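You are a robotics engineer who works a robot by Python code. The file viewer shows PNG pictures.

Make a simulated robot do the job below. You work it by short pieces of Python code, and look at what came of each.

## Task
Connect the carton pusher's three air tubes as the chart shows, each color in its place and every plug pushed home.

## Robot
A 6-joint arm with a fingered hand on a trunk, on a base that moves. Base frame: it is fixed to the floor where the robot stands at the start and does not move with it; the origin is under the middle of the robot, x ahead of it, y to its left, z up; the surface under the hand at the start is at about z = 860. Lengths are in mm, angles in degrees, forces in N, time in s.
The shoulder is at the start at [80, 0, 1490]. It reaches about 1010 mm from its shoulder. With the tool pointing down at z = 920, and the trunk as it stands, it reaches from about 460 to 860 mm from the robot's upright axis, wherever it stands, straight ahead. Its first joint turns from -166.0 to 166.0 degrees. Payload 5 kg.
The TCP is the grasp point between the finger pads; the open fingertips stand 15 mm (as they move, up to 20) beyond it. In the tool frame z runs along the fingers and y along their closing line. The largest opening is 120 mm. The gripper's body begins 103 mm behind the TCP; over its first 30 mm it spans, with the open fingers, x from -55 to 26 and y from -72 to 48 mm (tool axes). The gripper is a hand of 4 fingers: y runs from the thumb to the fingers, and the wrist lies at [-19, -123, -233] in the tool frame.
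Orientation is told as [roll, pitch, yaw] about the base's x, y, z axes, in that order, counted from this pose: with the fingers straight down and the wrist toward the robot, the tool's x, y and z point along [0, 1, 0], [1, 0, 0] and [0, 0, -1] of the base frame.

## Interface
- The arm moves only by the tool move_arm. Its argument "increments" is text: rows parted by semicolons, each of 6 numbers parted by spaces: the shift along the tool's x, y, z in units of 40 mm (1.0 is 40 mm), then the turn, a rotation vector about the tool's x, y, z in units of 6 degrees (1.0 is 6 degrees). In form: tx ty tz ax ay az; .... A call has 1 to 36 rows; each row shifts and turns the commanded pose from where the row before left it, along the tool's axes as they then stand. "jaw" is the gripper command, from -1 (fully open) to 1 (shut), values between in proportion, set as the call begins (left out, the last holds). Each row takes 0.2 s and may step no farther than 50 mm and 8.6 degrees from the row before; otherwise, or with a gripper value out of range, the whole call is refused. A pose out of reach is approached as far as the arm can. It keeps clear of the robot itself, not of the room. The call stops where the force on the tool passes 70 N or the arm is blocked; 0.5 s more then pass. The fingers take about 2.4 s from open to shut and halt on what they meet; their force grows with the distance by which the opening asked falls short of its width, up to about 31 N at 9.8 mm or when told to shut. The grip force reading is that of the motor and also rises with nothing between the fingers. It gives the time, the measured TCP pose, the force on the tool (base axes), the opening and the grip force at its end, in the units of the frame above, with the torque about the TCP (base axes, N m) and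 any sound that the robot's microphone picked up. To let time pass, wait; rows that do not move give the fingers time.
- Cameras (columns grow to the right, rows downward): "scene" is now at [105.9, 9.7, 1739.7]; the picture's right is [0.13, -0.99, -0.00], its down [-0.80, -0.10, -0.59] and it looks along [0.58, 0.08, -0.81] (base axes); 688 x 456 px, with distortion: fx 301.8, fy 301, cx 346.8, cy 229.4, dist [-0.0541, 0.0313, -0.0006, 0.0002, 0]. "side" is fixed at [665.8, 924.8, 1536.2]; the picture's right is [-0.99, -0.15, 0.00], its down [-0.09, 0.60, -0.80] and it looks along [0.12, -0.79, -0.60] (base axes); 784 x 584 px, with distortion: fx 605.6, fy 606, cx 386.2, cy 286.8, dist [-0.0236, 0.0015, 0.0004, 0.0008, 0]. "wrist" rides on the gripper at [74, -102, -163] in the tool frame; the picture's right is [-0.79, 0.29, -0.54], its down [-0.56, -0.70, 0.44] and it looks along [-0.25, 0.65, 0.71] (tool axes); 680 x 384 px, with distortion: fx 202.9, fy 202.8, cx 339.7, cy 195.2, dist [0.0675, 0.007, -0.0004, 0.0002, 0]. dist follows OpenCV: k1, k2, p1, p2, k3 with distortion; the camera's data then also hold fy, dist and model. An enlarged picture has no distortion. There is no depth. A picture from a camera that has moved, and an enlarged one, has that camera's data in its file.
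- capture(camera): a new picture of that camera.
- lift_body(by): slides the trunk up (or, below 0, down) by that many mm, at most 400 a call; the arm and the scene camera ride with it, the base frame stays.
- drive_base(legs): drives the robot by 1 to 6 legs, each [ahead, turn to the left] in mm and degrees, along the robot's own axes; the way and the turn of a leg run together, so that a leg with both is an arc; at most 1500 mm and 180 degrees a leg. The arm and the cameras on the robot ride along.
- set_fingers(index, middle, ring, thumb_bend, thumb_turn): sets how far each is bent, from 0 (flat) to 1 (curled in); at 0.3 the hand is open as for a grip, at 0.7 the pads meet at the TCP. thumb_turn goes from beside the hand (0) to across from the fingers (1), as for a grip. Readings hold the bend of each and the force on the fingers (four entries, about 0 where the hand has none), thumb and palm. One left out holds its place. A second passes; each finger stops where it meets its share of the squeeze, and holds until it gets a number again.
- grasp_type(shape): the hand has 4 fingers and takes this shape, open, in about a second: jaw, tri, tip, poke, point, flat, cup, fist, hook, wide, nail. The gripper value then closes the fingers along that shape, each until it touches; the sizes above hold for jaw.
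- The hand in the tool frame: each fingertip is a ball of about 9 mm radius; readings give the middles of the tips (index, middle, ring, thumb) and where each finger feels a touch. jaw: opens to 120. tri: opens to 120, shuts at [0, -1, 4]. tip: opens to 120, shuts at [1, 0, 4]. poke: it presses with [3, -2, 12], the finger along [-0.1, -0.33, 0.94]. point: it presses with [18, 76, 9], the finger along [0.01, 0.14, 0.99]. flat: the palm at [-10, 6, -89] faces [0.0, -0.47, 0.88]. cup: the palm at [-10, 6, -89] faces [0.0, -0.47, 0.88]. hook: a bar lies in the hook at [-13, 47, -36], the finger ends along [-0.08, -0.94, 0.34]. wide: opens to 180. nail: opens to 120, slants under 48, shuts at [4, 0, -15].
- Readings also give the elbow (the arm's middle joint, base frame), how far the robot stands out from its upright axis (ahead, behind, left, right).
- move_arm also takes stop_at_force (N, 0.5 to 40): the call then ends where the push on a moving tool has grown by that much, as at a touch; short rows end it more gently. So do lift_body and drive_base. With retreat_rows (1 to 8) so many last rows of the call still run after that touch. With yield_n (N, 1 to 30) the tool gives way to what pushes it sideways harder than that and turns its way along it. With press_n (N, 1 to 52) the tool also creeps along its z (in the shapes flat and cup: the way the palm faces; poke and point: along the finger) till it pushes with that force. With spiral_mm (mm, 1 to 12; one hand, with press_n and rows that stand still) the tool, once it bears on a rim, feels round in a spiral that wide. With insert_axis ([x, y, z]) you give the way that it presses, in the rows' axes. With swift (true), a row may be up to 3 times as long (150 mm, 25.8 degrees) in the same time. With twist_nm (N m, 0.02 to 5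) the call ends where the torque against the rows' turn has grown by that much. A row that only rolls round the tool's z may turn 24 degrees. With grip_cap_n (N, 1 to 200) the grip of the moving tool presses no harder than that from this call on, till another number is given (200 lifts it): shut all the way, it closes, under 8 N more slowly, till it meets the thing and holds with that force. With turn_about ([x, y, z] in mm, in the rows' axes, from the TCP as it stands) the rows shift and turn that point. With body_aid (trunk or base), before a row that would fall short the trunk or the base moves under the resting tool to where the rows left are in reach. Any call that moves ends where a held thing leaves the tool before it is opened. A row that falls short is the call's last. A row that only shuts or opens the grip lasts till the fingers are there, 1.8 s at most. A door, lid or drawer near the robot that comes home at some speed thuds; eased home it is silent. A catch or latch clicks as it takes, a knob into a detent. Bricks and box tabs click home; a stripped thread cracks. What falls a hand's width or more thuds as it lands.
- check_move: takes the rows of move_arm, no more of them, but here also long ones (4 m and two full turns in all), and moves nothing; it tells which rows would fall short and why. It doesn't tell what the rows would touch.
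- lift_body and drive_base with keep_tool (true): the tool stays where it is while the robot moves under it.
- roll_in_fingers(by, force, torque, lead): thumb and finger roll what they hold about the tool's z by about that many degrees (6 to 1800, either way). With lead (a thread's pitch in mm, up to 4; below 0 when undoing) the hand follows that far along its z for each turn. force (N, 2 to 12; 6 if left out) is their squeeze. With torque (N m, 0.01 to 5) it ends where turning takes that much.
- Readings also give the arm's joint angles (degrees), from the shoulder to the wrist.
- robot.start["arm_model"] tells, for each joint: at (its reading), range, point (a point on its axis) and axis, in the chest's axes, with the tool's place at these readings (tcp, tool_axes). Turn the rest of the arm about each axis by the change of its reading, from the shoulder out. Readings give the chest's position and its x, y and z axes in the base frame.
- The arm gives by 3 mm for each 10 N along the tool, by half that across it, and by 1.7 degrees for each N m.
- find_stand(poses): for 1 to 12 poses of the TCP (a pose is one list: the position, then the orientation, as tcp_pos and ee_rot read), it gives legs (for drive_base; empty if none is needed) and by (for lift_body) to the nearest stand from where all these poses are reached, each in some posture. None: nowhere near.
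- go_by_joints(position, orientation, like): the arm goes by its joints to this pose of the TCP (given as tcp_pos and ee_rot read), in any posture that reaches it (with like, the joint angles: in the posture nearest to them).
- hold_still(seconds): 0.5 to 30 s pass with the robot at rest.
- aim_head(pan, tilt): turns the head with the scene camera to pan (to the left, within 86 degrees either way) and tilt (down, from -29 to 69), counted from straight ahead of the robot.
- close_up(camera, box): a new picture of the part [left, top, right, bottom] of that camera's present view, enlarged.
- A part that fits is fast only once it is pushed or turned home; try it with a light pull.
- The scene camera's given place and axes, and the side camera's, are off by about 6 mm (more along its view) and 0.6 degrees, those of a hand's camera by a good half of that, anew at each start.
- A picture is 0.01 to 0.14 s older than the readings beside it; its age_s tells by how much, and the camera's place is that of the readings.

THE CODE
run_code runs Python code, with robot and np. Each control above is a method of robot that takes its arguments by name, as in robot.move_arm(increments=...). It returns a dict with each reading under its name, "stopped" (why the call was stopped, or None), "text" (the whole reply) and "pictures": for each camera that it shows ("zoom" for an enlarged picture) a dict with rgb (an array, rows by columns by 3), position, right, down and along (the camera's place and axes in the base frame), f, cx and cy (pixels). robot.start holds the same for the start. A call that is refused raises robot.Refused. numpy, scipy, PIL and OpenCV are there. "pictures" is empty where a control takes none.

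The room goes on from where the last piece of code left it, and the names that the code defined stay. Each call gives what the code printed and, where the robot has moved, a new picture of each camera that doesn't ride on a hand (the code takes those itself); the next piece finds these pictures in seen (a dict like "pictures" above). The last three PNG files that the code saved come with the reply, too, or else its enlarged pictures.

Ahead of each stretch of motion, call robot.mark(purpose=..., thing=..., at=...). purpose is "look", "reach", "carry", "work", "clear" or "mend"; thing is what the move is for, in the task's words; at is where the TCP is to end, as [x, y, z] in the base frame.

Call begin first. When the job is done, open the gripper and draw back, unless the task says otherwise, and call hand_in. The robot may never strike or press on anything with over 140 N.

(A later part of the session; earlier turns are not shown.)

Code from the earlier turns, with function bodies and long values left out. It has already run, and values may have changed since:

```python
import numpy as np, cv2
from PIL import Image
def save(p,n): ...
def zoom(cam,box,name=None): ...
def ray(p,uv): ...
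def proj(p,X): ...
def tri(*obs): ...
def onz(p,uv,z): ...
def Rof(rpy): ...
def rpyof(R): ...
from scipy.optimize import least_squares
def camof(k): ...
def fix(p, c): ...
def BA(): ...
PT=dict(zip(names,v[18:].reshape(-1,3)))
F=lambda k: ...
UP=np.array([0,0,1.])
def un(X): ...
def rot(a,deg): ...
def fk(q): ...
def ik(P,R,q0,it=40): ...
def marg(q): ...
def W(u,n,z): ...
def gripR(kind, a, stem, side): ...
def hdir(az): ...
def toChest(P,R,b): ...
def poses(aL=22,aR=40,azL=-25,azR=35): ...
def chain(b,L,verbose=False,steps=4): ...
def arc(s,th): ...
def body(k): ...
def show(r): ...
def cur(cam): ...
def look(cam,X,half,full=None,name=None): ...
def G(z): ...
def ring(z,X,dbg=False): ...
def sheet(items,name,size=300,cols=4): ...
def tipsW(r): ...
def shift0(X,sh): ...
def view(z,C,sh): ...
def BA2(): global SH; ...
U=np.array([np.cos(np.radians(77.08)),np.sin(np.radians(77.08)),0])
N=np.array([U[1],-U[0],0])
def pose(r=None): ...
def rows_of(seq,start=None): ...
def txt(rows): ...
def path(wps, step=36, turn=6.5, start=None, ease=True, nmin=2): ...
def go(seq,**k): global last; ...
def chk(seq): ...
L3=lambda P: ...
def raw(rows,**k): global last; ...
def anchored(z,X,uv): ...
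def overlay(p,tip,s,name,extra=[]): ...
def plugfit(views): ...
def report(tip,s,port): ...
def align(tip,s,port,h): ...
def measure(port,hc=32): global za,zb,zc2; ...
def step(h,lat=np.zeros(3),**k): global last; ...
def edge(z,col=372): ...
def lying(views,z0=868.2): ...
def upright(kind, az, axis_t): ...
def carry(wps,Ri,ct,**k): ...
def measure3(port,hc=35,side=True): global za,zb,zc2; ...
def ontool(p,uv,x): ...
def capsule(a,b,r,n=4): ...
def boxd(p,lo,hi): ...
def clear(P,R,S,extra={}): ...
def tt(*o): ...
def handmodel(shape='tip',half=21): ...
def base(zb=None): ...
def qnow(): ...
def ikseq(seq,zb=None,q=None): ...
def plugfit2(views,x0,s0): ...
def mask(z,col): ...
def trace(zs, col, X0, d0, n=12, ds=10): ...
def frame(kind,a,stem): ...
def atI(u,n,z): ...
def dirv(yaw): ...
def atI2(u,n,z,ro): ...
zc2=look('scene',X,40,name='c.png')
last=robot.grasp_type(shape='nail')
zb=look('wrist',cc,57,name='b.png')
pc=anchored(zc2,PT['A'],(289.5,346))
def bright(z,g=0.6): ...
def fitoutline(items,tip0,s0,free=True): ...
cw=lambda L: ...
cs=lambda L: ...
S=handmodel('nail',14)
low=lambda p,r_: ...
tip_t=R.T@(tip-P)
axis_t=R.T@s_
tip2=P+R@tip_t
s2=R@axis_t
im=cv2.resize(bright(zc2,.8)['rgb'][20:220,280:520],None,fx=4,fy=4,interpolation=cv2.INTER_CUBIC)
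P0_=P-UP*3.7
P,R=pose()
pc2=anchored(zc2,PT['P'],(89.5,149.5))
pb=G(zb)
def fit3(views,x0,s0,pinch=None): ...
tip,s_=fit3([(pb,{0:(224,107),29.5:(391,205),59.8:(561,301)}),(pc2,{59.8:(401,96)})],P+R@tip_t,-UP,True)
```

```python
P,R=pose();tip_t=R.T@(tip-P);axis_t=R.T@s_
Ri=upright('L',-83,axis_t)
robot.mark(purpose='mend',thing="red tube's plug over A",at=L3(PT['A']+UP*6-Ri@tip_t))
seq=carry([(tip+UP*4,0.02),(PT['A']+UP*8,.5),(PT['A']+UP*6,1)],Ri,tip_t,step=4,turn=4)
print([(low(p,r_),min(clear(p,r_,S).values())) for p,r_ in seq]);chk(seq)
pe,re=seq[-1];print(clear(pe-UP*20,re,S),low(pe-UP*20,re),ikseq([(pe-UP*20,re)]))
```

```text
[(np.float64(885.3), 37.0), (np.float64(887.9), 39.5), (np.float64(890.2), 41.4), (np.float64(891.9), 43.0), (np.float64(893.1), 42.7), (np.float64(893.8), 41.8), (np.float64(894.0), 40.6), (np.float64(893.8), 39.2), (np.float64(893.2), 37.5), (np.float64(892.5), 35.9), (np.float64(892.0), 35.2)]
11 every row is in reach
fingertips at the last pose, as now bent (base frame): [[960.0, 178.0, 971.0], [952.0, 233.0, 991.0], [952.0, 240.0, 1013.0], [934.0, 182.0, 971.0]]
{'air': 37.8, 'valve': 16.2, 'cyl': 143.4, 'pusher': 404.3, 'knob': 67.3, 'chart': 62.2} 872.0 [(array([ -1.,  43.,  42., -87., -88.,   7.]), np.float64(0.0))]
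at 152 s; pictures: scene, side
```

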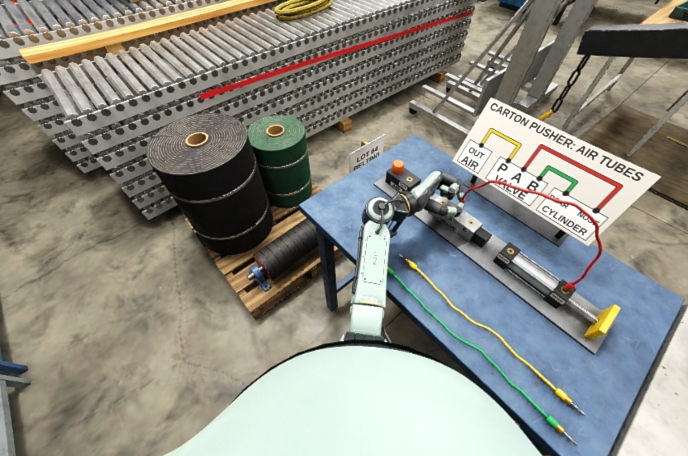

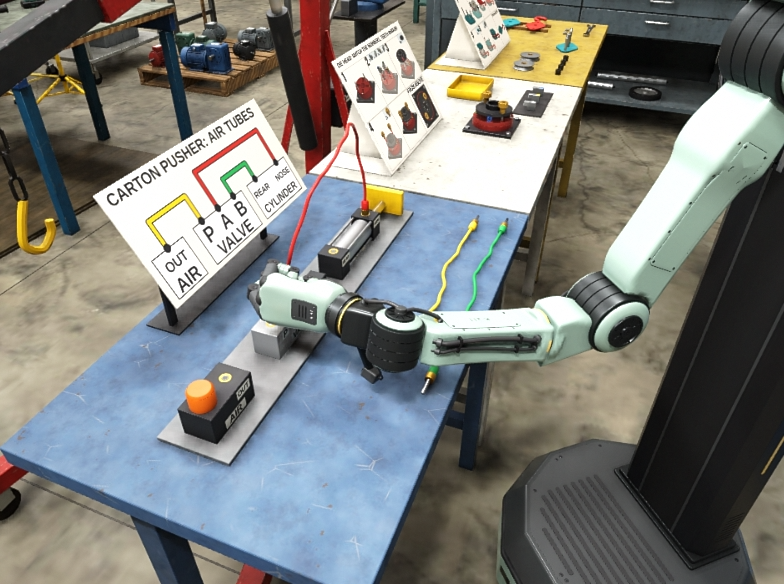

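```python
Ri=upright('L',-91,axis_t)
seq=carry([(tip+UP*5,0.03),(PT['A']+UP*18,.5),(PT['A']+UP*25,1)],Ri,tip_t,step=5,turn=4.5)
pe,re=seq[-1];print(clear(pe-UP*39,re,S),ikseq([(pe-UP*39,re)]),ikseq([(pe,re)]));chk(seq)
go(seq)
measure3('A',42,side=False)
```

```text
{'air': 31.0, 'valve': 16.5, 'cyl': 144.8, 'pusher': 406.4, 'knob': 45.1, 'chart': 57.0} [(array([ -1.,  60.,   6., -85., -94.,  26.]), np.float64(4.0))] [(array([ -1.,  51.,  33., -86., -95.,   9.]), np.float64(0.1))]
12 every row is in reach
fingertips at the last pose, as now bent (base frame): [[960.0, 176.0, 990.0], [959.0, 232.0, 1010.0], [960.0, 239.0, 1032.0], [934.0, 184.0, 990.0]]
err [-0.22  1.65 -0.37] [0.09 0.39 0.12]
stopped None | time 154.8 | tcp_pos [945.4, 165.1, 994.4] | ee_rot [-86.2, 0.3, -13.8] | contact_force [-0.8, 0.5, -0.7] | wrist_torque [-0.01, -0.01, 0.04] | finger_gap 6.8 | grip_force 9.7 | bend [0.75, 1.0, 1.0, 0.48, 1.0] | finger forces [13.5, 0.0, 0.1, 0.0, 13.2, 0.0] | fingertips [[4.7, 11.4, -15.1], [-10.4, -2.6, -69.1], [-33.4, -5.2, -77.7], [4.3, -15.8, -16.8]] | joint angles [-0.8, 49.9, 0.0, 35.0, -86.2, -95.3, 7.5] | 
['touch: [[5.0, 4.5, -13.3], -, -, [3.5, -9.1, -14.7]]', "joints allow a turn about the tool's z of: [10.0, -50.0]"]
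port px side [411.71 488.78] scene [271.34 378.49] wrist [91.35 46.17]
at 156 s; pictures: scene, side, c.png, b.png
```

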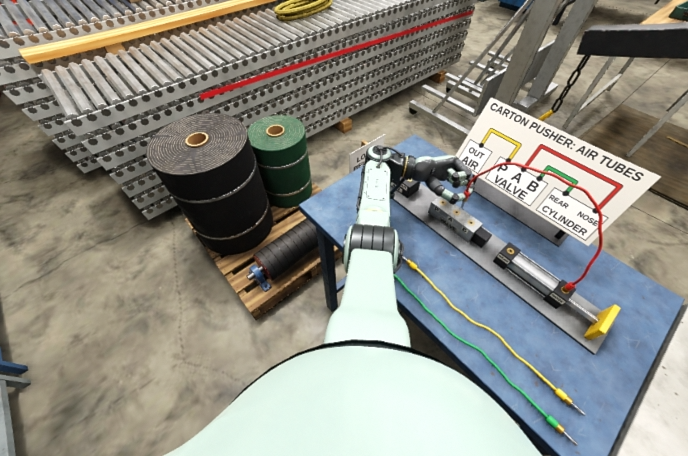

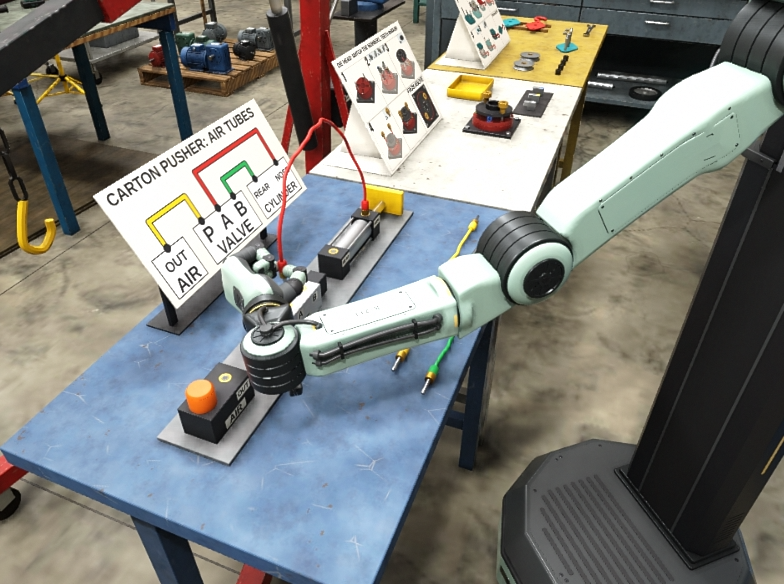

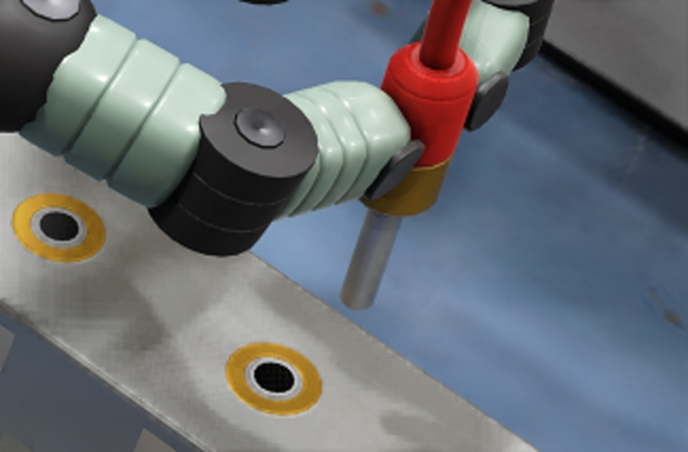

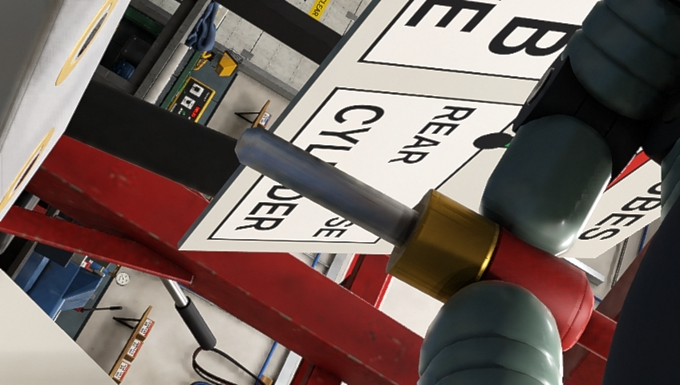

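```python
e=ring(zb,PT['A']);print(e,ring(zc2,PT['A']))
pb=anchored(zb,PT['A'],(87.5,40));pc=anchored(zc2,PT['A'],(274,378.5))
print(tri((pb,(240,143)),(pc,(357,299))))
tip,s_=fit3([(pb,{0:(240,143),29.5:(411,232),59.8:(579,321)}),(pc,{0.3:(357,299),59.8:(436,62)})],PT['A']+UP*25,-UP);report(tip,s_,'A')
overlay(pb,tip,s_,'b.png');overlay(pc,tip,s_,'c.png')
```

```text
(array([ 81.11, 159.07]), array([ 5.02, 14.28])) (array([273.13, 378.51]), array([12.75, 18.24]))
(array([946.4 , 171.54, 945.88]), [0.0, 0.0])
res [ 0.3  0.2 -0.6  0.2 -1.3  0.1  0.  -0.3 -0.1 -1.2]
tip-port u,n,z [-6.88  2.16 27.31] lean u,n deg [-5.22  0.5 ] tool tip [48.58 -0.41 -3.36] tool axis [0.99 0.02 0.16]
at 156 s; pictures: b.png, c.png
```

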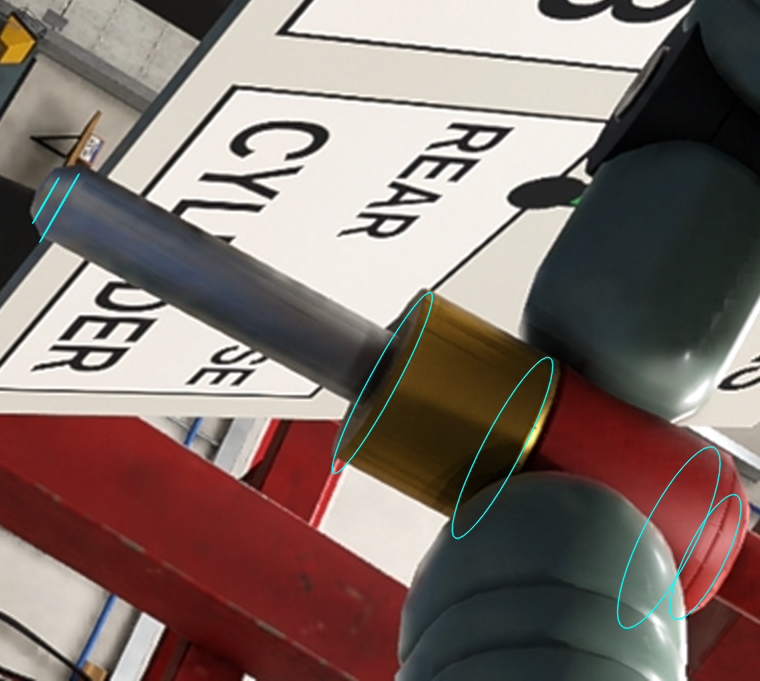

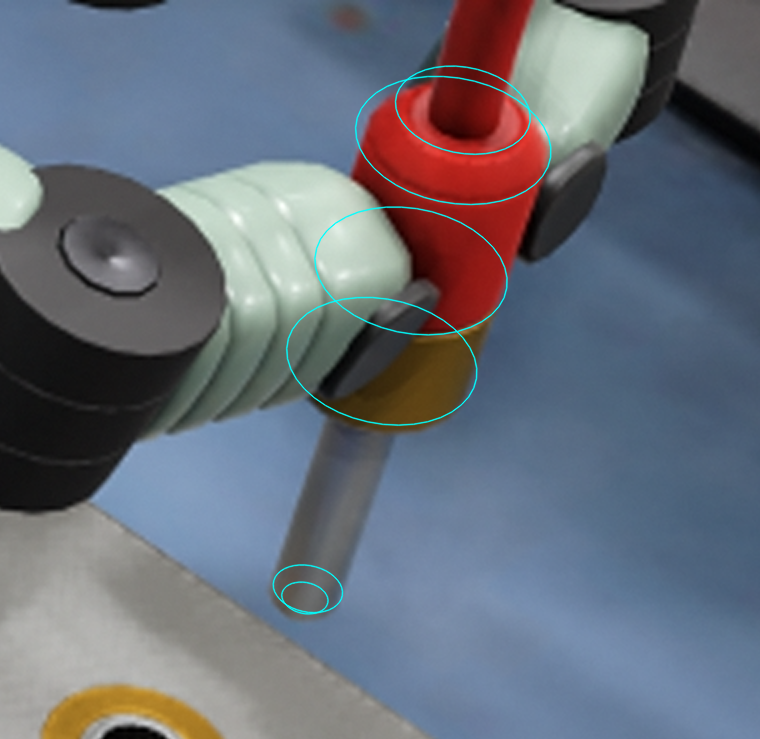

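```python
tip=PT['A']+U*-6.95+N*2.2+UP*27.1
P,R=pose();tip_t=R.T@(tip-P);axis_t=R.T@s_
P2,R2=align(tip,s_,'A',3.5);print(ikseq([(P2,R2),(P2-UP*17,R2)]))
zb_prev=zb;pb_prev=pb
go(path([(P2,R2)],step=6,turn=2.5,nmin=4))
measure3('A',26,side=False)
P,R=pose();print(proj(G(zb),P+R@tip_t)+[pb['cx']-G(zb_prev)['cx'],pb['cy']-G(zb_prev)['cy']])
```

```text
[(array([ -1.,  50.,  34., -82., -94.,  12.]), np.float64(0.0)), (array([ -1.,  52.,  27., -81., -94.,  17.]), np.float64(0.1))]
err [-0.33  0.51 -1.4 ] [-0.48 -0.17 -0.05]
stopped None | time 157.5 | tcp_pos [943.9, 168.5, 968.6] | ee_rot [-81.4, 0.6, -13.8] | contact_force [-0.6, 0.1, 0.3] | wrist_torque [0.06, -0.01, 0.0] | finger_gap 6.8 | grip_force 9.7 | bend [0.74, 1.0, 1.0, 0.48, 1.0] | finger forces [9.6, 0.1, 0.0, 0.1, 9.5, 0.0] | fingertips [[4.9, 10.5, -14.5], [-10.4, -2.6, -69.1], [-33.4, -5.2, -77.7], [3.9, -15.4, -16.2]] | joint angles [-0.9, 49.4, 0.0, 35.1, -82.3, -94.7, 11.0] | 
['touch: [[4.4, 4.8, -13.9], -, -, [4.5, -9.5, -14.3]]', "joints allow a turn about the tool's z of: [10.0, -60.0]"]
port px side [411.73 416.1 ] scene [302.42 317.39] wrist [191.67 112.67]
[198.96 113.62]
at 158 s; pictures: scene, side, c.png, b.png
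```

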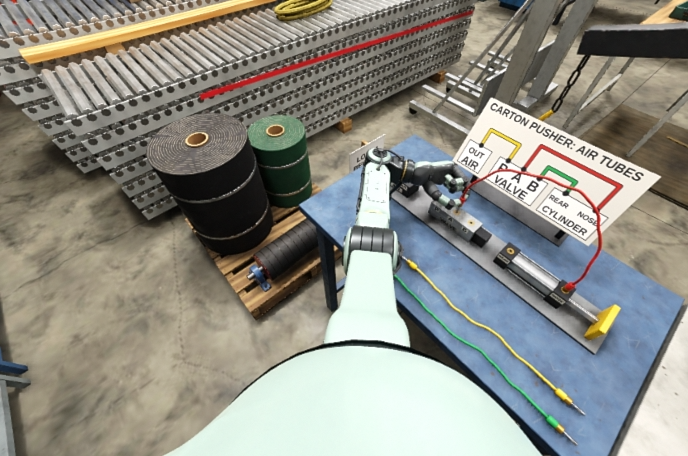

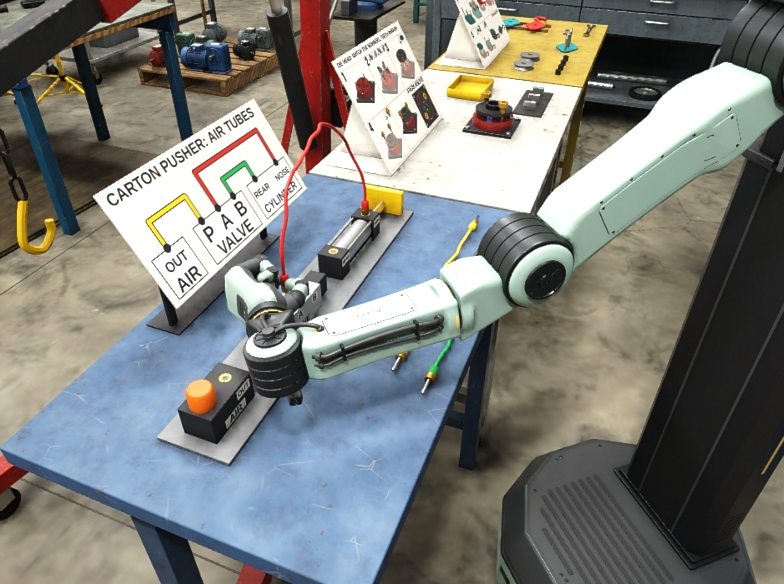

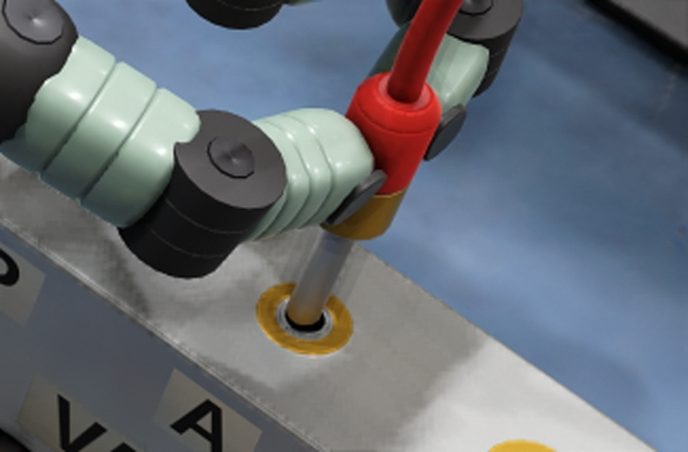

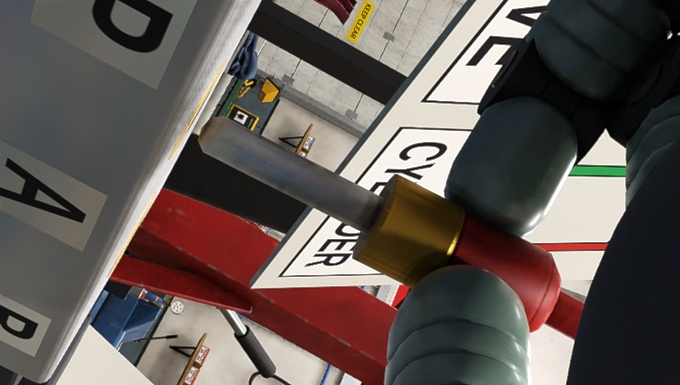

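```python
zb2=look('wrist',PT['A']+UP*4,22,name='b.png');zc3=look('scene',PT['A']+UP*4,10,name='c.png')
print(zb2['f'],proj(G(zb2),PT['A']),proj(G(zb2),PT['A']+UP*5),zc3['f'],proj(G(zc3),PT['A']))
```

```text
3129.6 [282.03 153.38] [356.5  193.71] 4633.8 [334.87 239.2 ]
at 158 s; pictures: b.png, c.png
```

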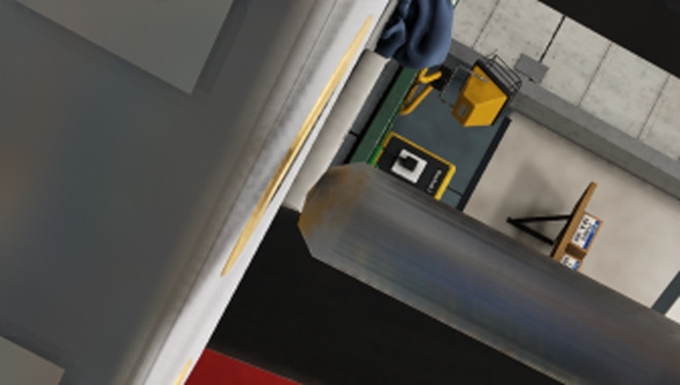

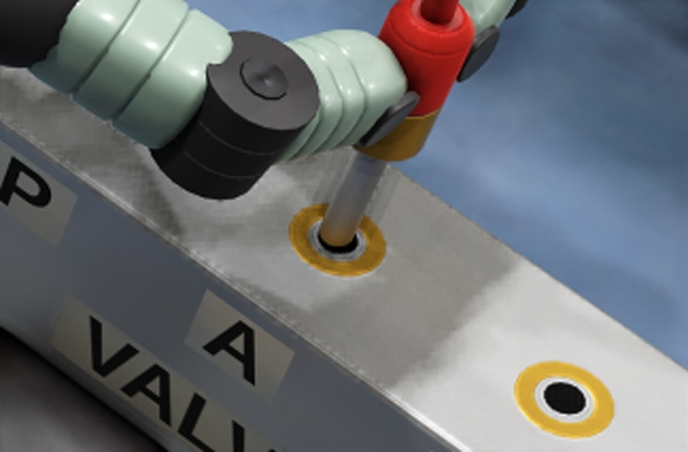

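```python
pb2=anchored(zb2,PT['A'],(297,146.5));pc3=anchored(zc3,PT['A'],(338,239.5))
t3,e=tri((pb2,(311,196)),(pc3,(338.5,236)));d=t3-PT['A'];print(d@U,d@N,d[2],e)
pb=anchored(zb,PT['A'],proj(G(zb),PT['A'])+np.array([15,-7])*zb['f']/zb2['f']);pc=anchored(zc2,PT['A'],(305.5,317.5))
tip,s_=fit3([(pb,{0:(203,132),29.5:(379,223),59.8:(547,306)}),(pc,{0.3:(306,314),59.8:(405,94)})],t3,-UP);report(tip,s_,'A')
```

```text
-0.508158144682809 -1.8935919438926523 2.434712803129173 [0.4, 0.4]
res [ 0.7  0.4 -0.4 -0.3 -0.7  0.  -0.1  0.1 -0.1 -0.4]
tip-port u,n,z [-0.65 -2.55  3.23] lean u,n deg [-0.83 -0.89] tool tip [47.51 -2.71 -2.71] tool axis [ 0.99 -0.    0.16]
at 158 s; pictures: none, as the robot has not moved
```

```python
P,R=pose()
raw(rows_of([(P+(N*2.1+U*.5)*f-UP*.4*f,R) for f in(.6,1)]))
zb2=look('wrist',PT['A']+UP*4,22,name='b.png');zc3=look('scene',PT['A']+UP*4,10,name='c.png')
```

```text
stopped None | time 158.3 | tcp_pos [946.6, 167.3, 969.1] | ee_rot [-81.4, 0.6, -13.8] | contact_force [0.4, -0.1, -0.6] | wrist_torque [0.03, 0.01, 0.01] | finger_gap 6.8 | grip_force 9.9 | bend [0.74, 1.0, 1.0, 0.48, 1.0] | finger forces [9.6, 0.1, 0.0, 0.0, 9.4, 0.0] | fingertips [[4.9, 10.5, -14.5], [-10.4, -2.6, -69.1], [-33.4, -5.2, -77.7], [3.9, -15.4, -16.2]] | joint angles [-0.8, 50.3, 0.0, 33.1, -82.2, -94.5, 11.9] | 
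['touch: [[4.2, 5.4, -13.9], -, -, [3.2, -9.8, -13.7]]', "joints allow a turn about the tool's z of: [10.0, -50.0]"]
at 158 s; pictures: scene, side, b.png, c.png
```

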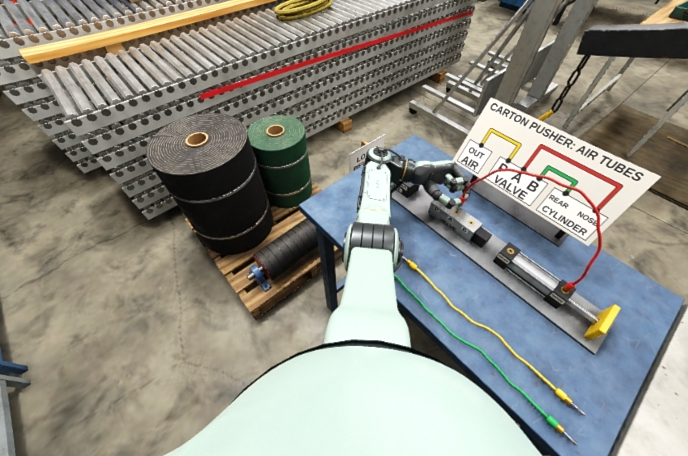

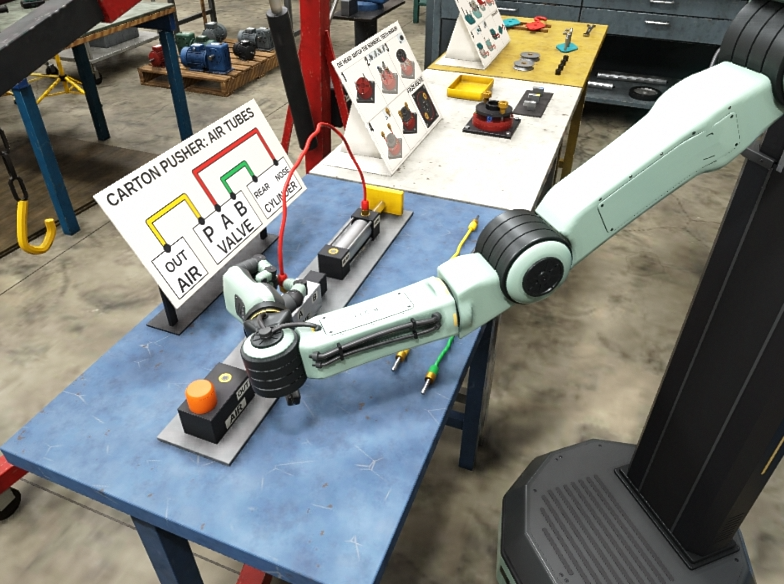

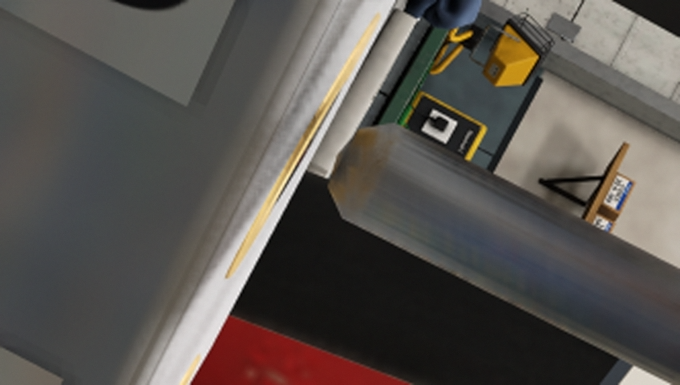

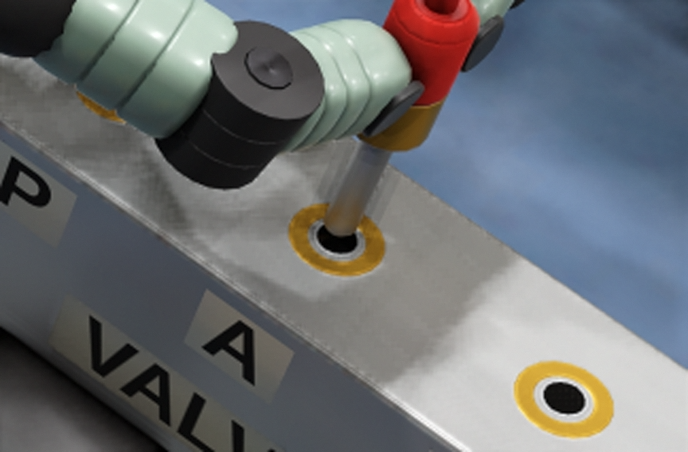

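```python
P,R=pose();P0_=P-UP*2.3-N*.5
robot.mark(purpose='work',thing="red tube's plug into A",at=L3(P0_-UP*30))
raw(rows_of([(P0_+UP*h,R) for h in(1.2,0,-1.2,-2.6,-4.5,-6.5,-8.5,-10.5,-12,-13.5,-15,-16)]),stop_at_force=3.5);print('depth',P0_[2]-pose()[0][2])
measure3('A',22,side=False)
```

```text
stopped stopped in row 11: the force on the tool changed by as much as was asked; the commanded pose now lies on the row's line, as far along as the tool got | time 161.1 | tcp_pos [946.6, 167.1, 955.1] | ee_rot [-81.1, 0.9, -13.8] | contact_force [1.2, -1.2, -1.9] | wrist_torque [-0.01, -0.02, 0.0] | finger_gap 6.3 | grip_force 22.0 | bend [0.75, 1.0, 1.0, 0.48, 1.0] | finger forces [21.5, 0.0, 0.0, 0.0, 20.4, 0.0] | fingertips [[4.3, 11.2, -15.0], [-10.4, -2.6, -69.1], [-33.4, -5.2, -77.7], [2.6, -15.0, -17.4]] | joint angles [-0.8, 51.5, 0.0, 28.7, -81.5, -93.9, 15.2] | 
['touch: [[2.9, 5.0, -13.3], -, -, [3.0, -7.5, -14.9]]', "joints allow a turn about the tool's z of: [0.0, -50.0]", "stopped in row 11: the force on the tool changed by as much as was asked; the commanded pose now lies on the row's line, as far along as the tool got"]
depth 11.700000000000045
port px side [401.93 396.5 ] scene [302.64 301.51] wrist [214.09 126.63]
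at 161 s; pictures: scene, side, c.png, b.png
```

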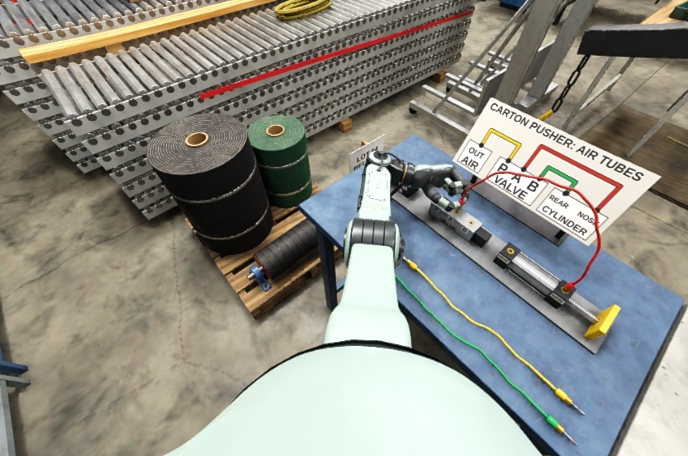

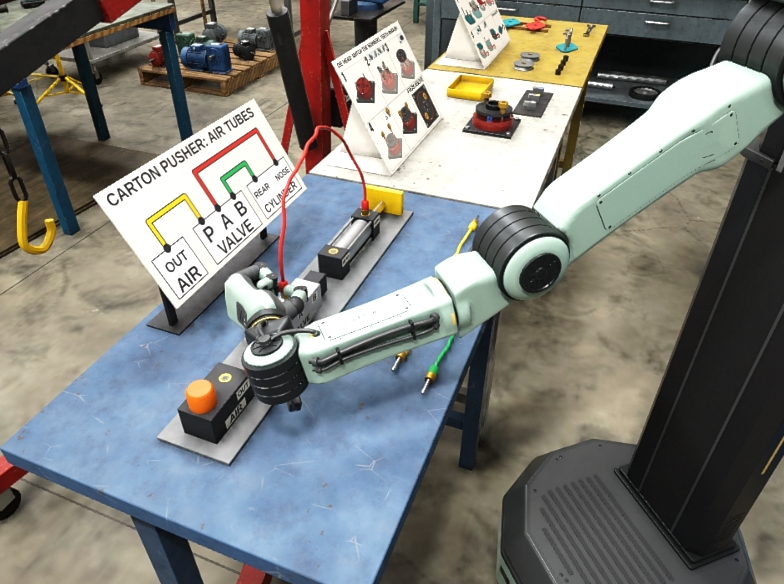

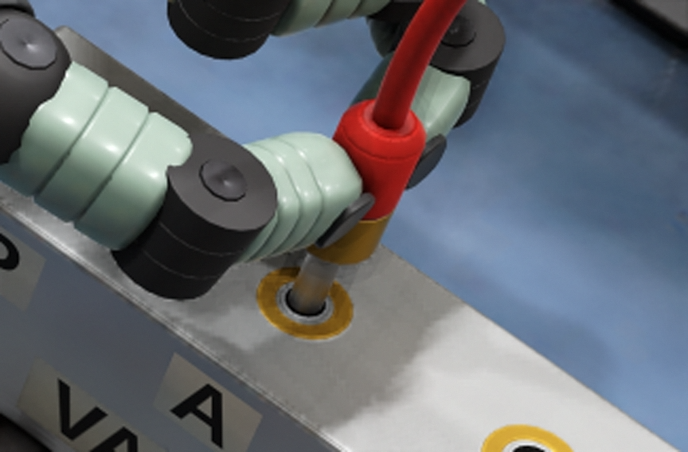

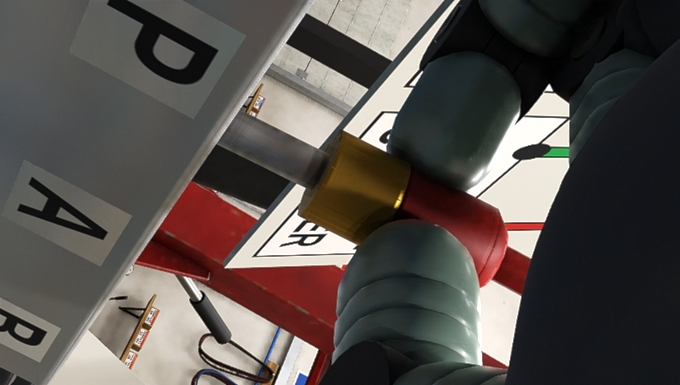

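```python
P,R=pose()
raw(rows_of([(P-UP*h,R) for h in(1.5,3,4.5,6,7)]),stop_at_force=9);print('depth',P0_[2]-pose()[0][2])
measure3('A',22,side=False)
```

```text
stopped None | time 162.5 | tcp_pos [945.3, 167.3, 951.3] | ee_rot [-80.9, 0.8, -13.7] | contact_force [1.4, 0.4, 3.4] | wrist_torque [0.04, -0.08, 0.02] | finger_gap 5.6 | grip_force 22.3 | bend [0.74, 1.0, 1.0, 0.48, 1.0] | finger forces [21.0, 0.0, 0.1, 0.0, 19.3, 0.0] | fingertips [[5.4, 10.5, -14.0], [-10.4, -2.6, -69.1], [-33.4, -5.2, -77.7], [2.6, -15.0, -17.4]] | joint angles [-0.8, 52.2, 0.0, 26.3, -81.4, -93.6, 17.0] | 
['touch: [[4.4, 4.4, -12.1], -, -, [2.0, -7.6, -14.7]]', "joints allow a turn about the tool's z of: [0.0, -50.0]"]
depth 15.500000000000114
port px side [401.93 396.5 ] scene [302.37 301.87] wrist [216.85 127.39]
at 163 s; pictures: scene, side, c.png, b.png
```

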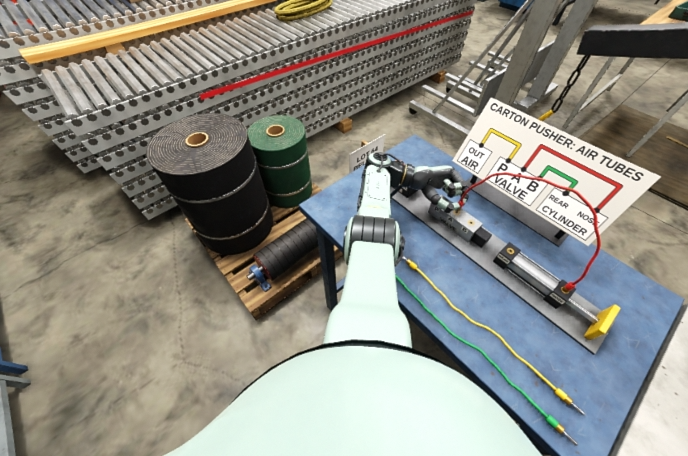

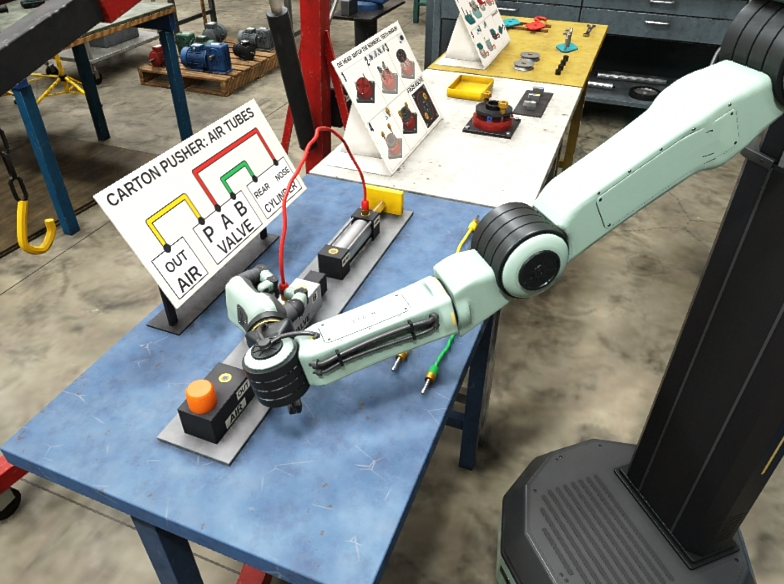

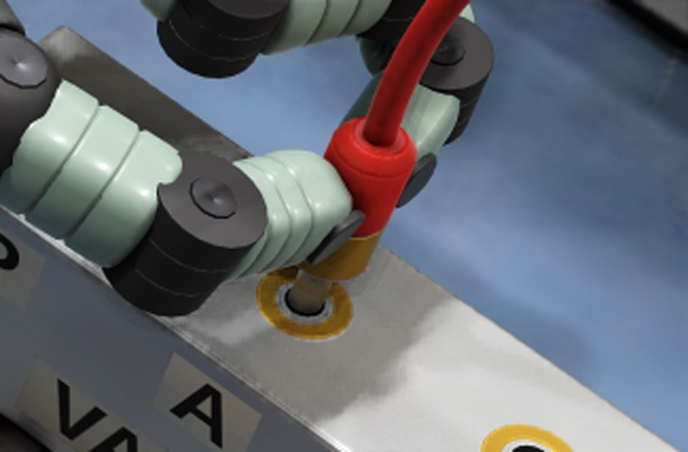

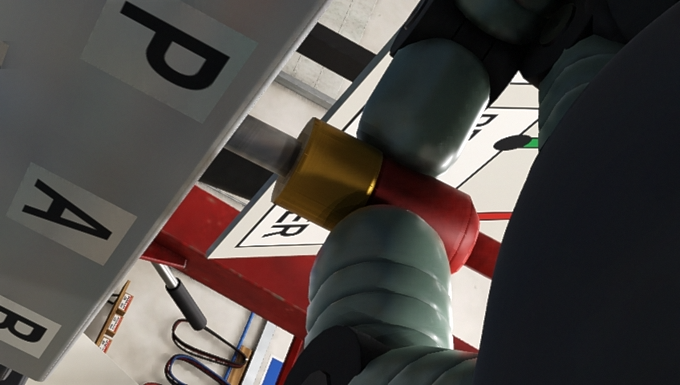

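```python
NM=np.array([3.7,-1.8,-15.4])
Rr=gripR('L',24,-UP,hdir(-82));Pr=PT['A']+UP*(48-15.5)-Rr@NM
P,R=pose();Pc=P-UP*2.3
print(clear(Pr-UP*22,Rr,S),low(Pr-UP*22,Rr),ikseq([(Pr,Rr),(Pr-UP*30,Rr)]))
seq=[(P,R)]*3+path([(Pr,Rr)],step=6,turn=4)
raw(rows_of(seq,(Pc,R)),jaw=0.56,grip_cap_n=27);P,R=pose();print(P-Pr)
measure3('A',26,side=False)
T=tipsW(last);print([proj(G(zb),t) for t in(T[0],T[3])],[proj(G(zc2),t) for t in(T[0],T[3])])
```

```text
{'air': 56.5, 'valve': 1.2, 'cyl': 137.4, 'pusher': 401.2, 'knob': 93.4, 'chart': 67.2} 907.0 [(array([  1.,  37.,  64., -70., -87.,   2.]), np.float64(0.2)), (array([  1.,  37.,  59., -70., -85.,   7.]), np.float64(0.0))]
stopped None | time 165.1 | tcp_pos [947.3, 163.2, 948.1] | ee_rot [-66.5, -0.1, -4.9] | contact_force [0.2, 0.6, 0.2] | wrist_torque [-0.01, 0.02, 0.01] | finger_gap 27.6 | grip_force 0.1 | bend [0.71, 0.93, 0.95, 0.48, 1.0] | finger forces [0.0, 0.1, 0.1, 0.0, 0.1, 0.0] | fingertips [[3.2, 22.7, -15.5], [-11.7, -5.1, -56.0], [-33.3, -8.0, -65.9], [3.2, -22.9, -17.1]] | joint angles [0.5, 37.2, 0.0, 64.0, -70.5, -87.1, 2.0] | 
["joints allow a turn about the tool's z of: [40.0, -90.0]"]
[ 1.08  0.04 -0.35]
port px side [411.73 416.1 ] scene [302.08 317.22] wrist [183.   136.39]
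[array([421.78,  81.84]), array([345.7 , 319.83])] [array([421.93, 121.72]), array([294.26, 260.48])]
at 165 s; pictures: scene, side, c.png, b.png
```

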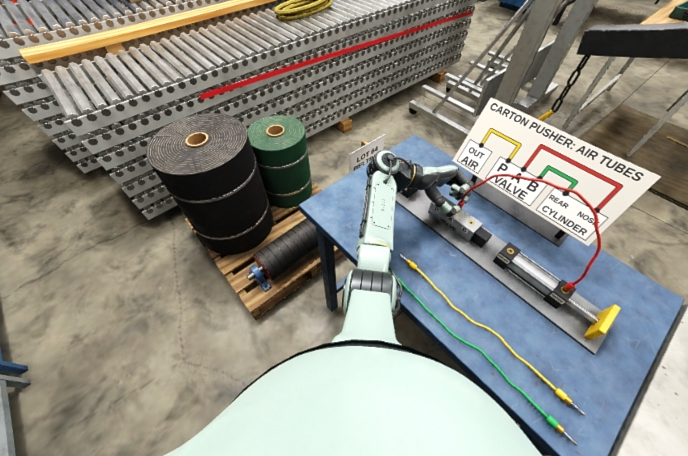

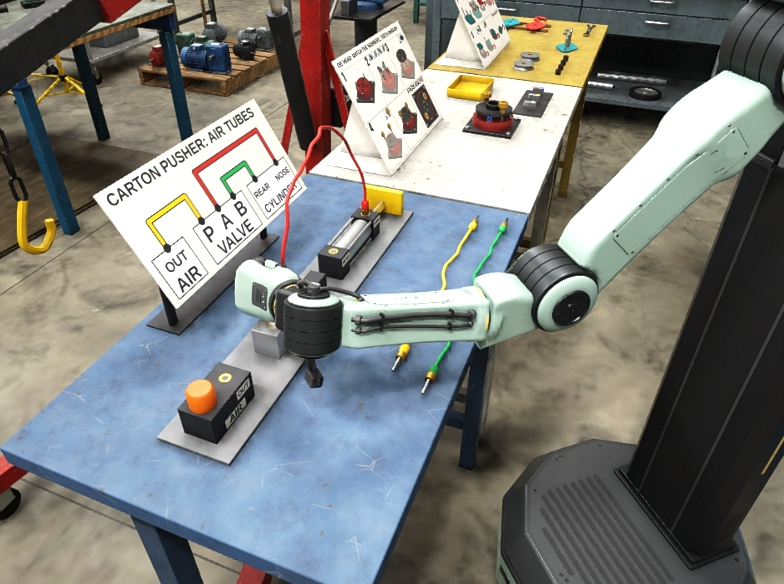

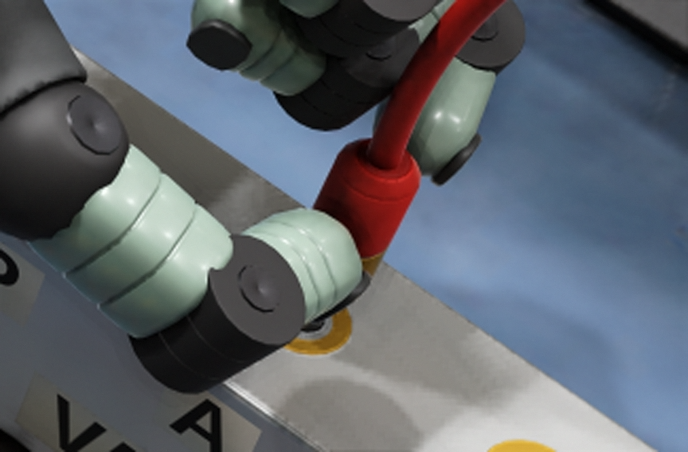

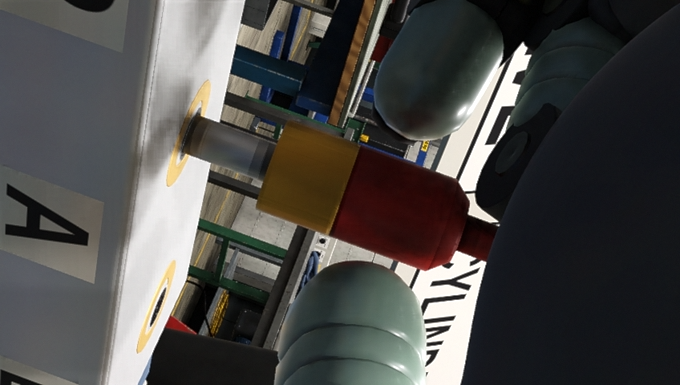

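```python
pb=anchored(zb,PT['A'],(188.5,133));pc=anchored(zc2,PT['A'],(305,317.5))
bk,e=tri((pb,(469,231)),(pc,(386,157)));d=bk-PT['A'];print(d@U,d@N,d[2],e)
ti,e=tri((pb,(427,86)),(pc,(424,127)));th,e2=tri((pb,(350,327)),(pc,(303,263)));print(e,e2)
m=(ti+th)/2;ax=(bk-PT['A']);ax/=np.linalg.norm(ax);v=m-PT['A'];off=(v@ax)*ax-v;print('height',v@ax,'plug axis minus tips mid (tool)',R.T@off)
```

```text
-0.7384274042287006 0.7289087776839527 45.86192099884477 [0.6, 0.6]
[0.1, 0.1] [0.3, 0.3]
height 33.264079900063 plug axis minus tips mid (tool) [-0.22 -1.29  0.48]
at 165 s; pictures: none, as the robot has not moved
```

```python
raw([np.zeros(6)],jaw=1)
P,R=pose();dn=[float(x) for x in (R.T@-UP)];z0=P[2]
raw([np.zeros(6)]*12,press_n=19,insert_axis=dn);print('went',z0-pose()[0][2])
zb=look('wrist',PT['A']+UP*14,40,name='b.png');zc2=look('scene',PT['A']+UP*20,22,name='c.png')
```

```text
stopped None | time 166.4 | tcp_pos [947.8, 163.5, 948.4] | ee_rot [-66.1, 0.1, -5.0] | contact_force [1.0, -1.5, -0.5] | wrist_torque [-0.01, -0.06, -0.04] | finger_gap 10.4 | grip_force 27.0 | bend [0.75, 0.95, 0.97, 0.48, 1.0] | finger forces [15.7, 0.0, 0.0, 0.0, 13.9, 0.0] | fingertips [[7.3, 12.6, -14.3], [-11.2, -4.5, -59.1], [-33.2, -7.7, -69.1], [2.6, -16.3, -17.8]] | joint angles [0.6, 37.3, 0.0, 64.0, -70.1, -87.2, 1.8] | 
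['mean force: [0.13, 0.06, 0.21]', 'touch: [[6.8, 6.0, -16.0], -, -, [4.1, -9.1, -18.0]]', "joints allow a turn about the tool's z of: [40.0, -90.0]"]
stopped None | time 169.2 | tcp_pos [947.7, 164.1, 932.3] | ee_rot [-65.8, -0.7, -5.0] | contact_force [0.0, -2.2, 17.7] | wrist_torque [0.25, -0.1, 0.04] | finger_gap 8.6 | grip_force 27.4 | bend [0.75, 1.0, 1.0, 0.48, 1.0] | finger forces [23.6, 0.0, 0.0, 0.0, 24.0, 0.0] | fingertips [[5.8, 11.5, -14.9], [-11.7, -2.2, -68.9], [-32.6, -4.7, -78.0], [2.0, -16.4, -17.8]] | joint angles [0.6, 37.2, 0.0, 61.1, -70.5, -85.9, 5.4] | 
['mean force: [1.35, -0.61, 11.17]', 'touch: [[5.4, 6.1, -15.4], -, -, [2.1, -8.5, -18.3]]', "joints allow a turn about the tool's z of: [40.0, -80.0]", 'heard: snap']
went 16.100000000000023
at 169 s; pictures: scene, side, b.png, c.png
```

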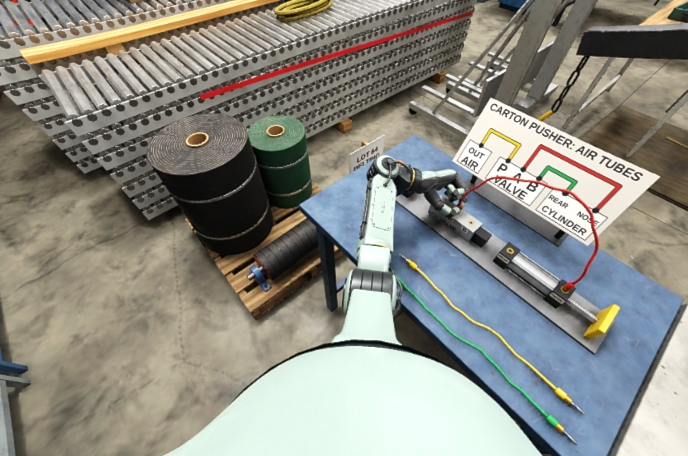

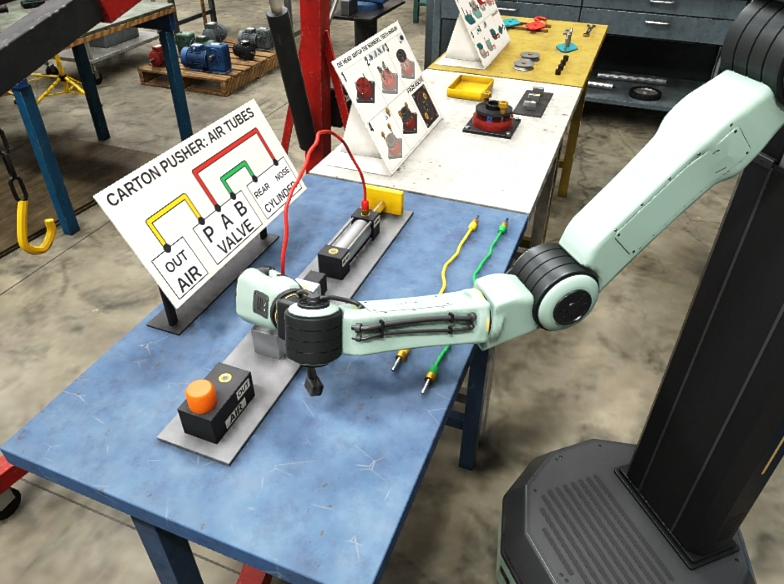

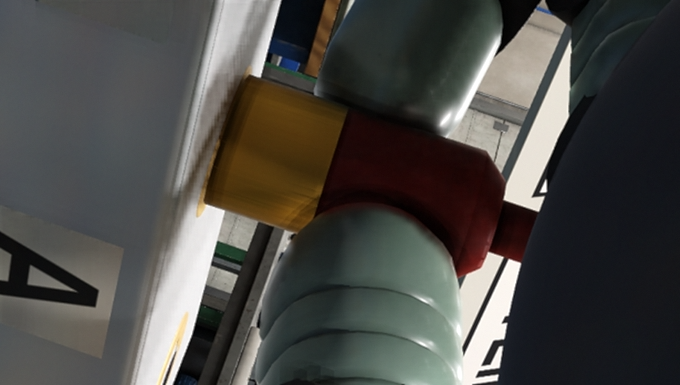

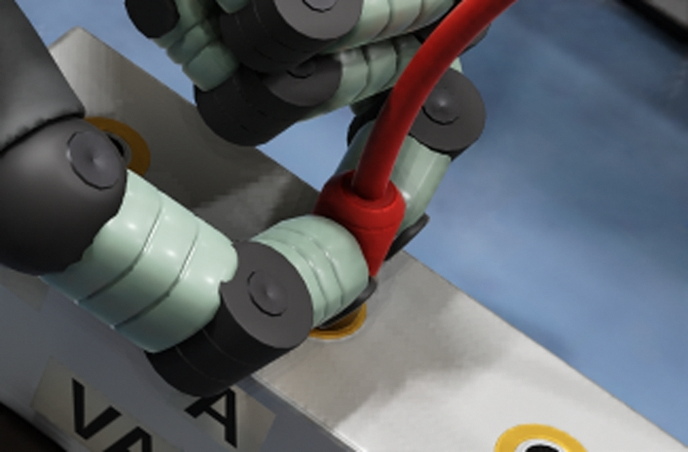

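```python
def nudge(h,n=2,**k):
    global last
    P,R=pose();last=robot.move_arm(increments=txt(rows_of([(P+UP*h*(i+1)/n,R) for i in range(n)])),**k)
    print('dz',h,'tcp z',last['tcp_pos'][2],last['contact_force'],[l for l in last['text'].split('\n') if l.startswith(('heard','stopped'))],last['finger forces'])
    return last['contact_force'][2]
def lightpull(target=-3.5,first=7):
    f=nudge(first,3);tot=first
    while f>target+.7 and tot<20:
        h=float(np.clip((f-target)*.42,1.0,4));f=nudge(h);tot+=h
    return f
robot.mark(purpose='work',thing="light pull on the red plug in A",at=L3(pose()[0]+UP*3))
f=lightpull()
zb=look('wrist',PT['A']+UP*14,40,name='b.png')
```

```text
dz 7 tcp z 934.7 [0.2, -1.3, 6.2] [] [24.1, 0.0, 0.0, 0.0, 23.4, 0.1]
dz 4.0 tcp z 934.9 [-0.2, 0.0, -0.2] [] [23.8, 0.0, 0.1, 0.0, 23.4, 0.1]
dz 1.386 tcp z 936.7 [1.1, -0.3, 0.4] [] [23.5, 0.1, 0.0, 0.1, 22.5, 0.0]
dz 1.638 tcp z 937.0 [-0.3, -1.5, -1.5] [] [23.0, 0.1, 0.0, 0.0, 23.0, 0.0]
dz 1.0 tcp z 935.9 [-1.2, 0.3, -4.2] [] [22.8, 0.1, 0.1, 0.0, 23.8, 0.1]
at 173 s; pictures: scene, side, b.png
```

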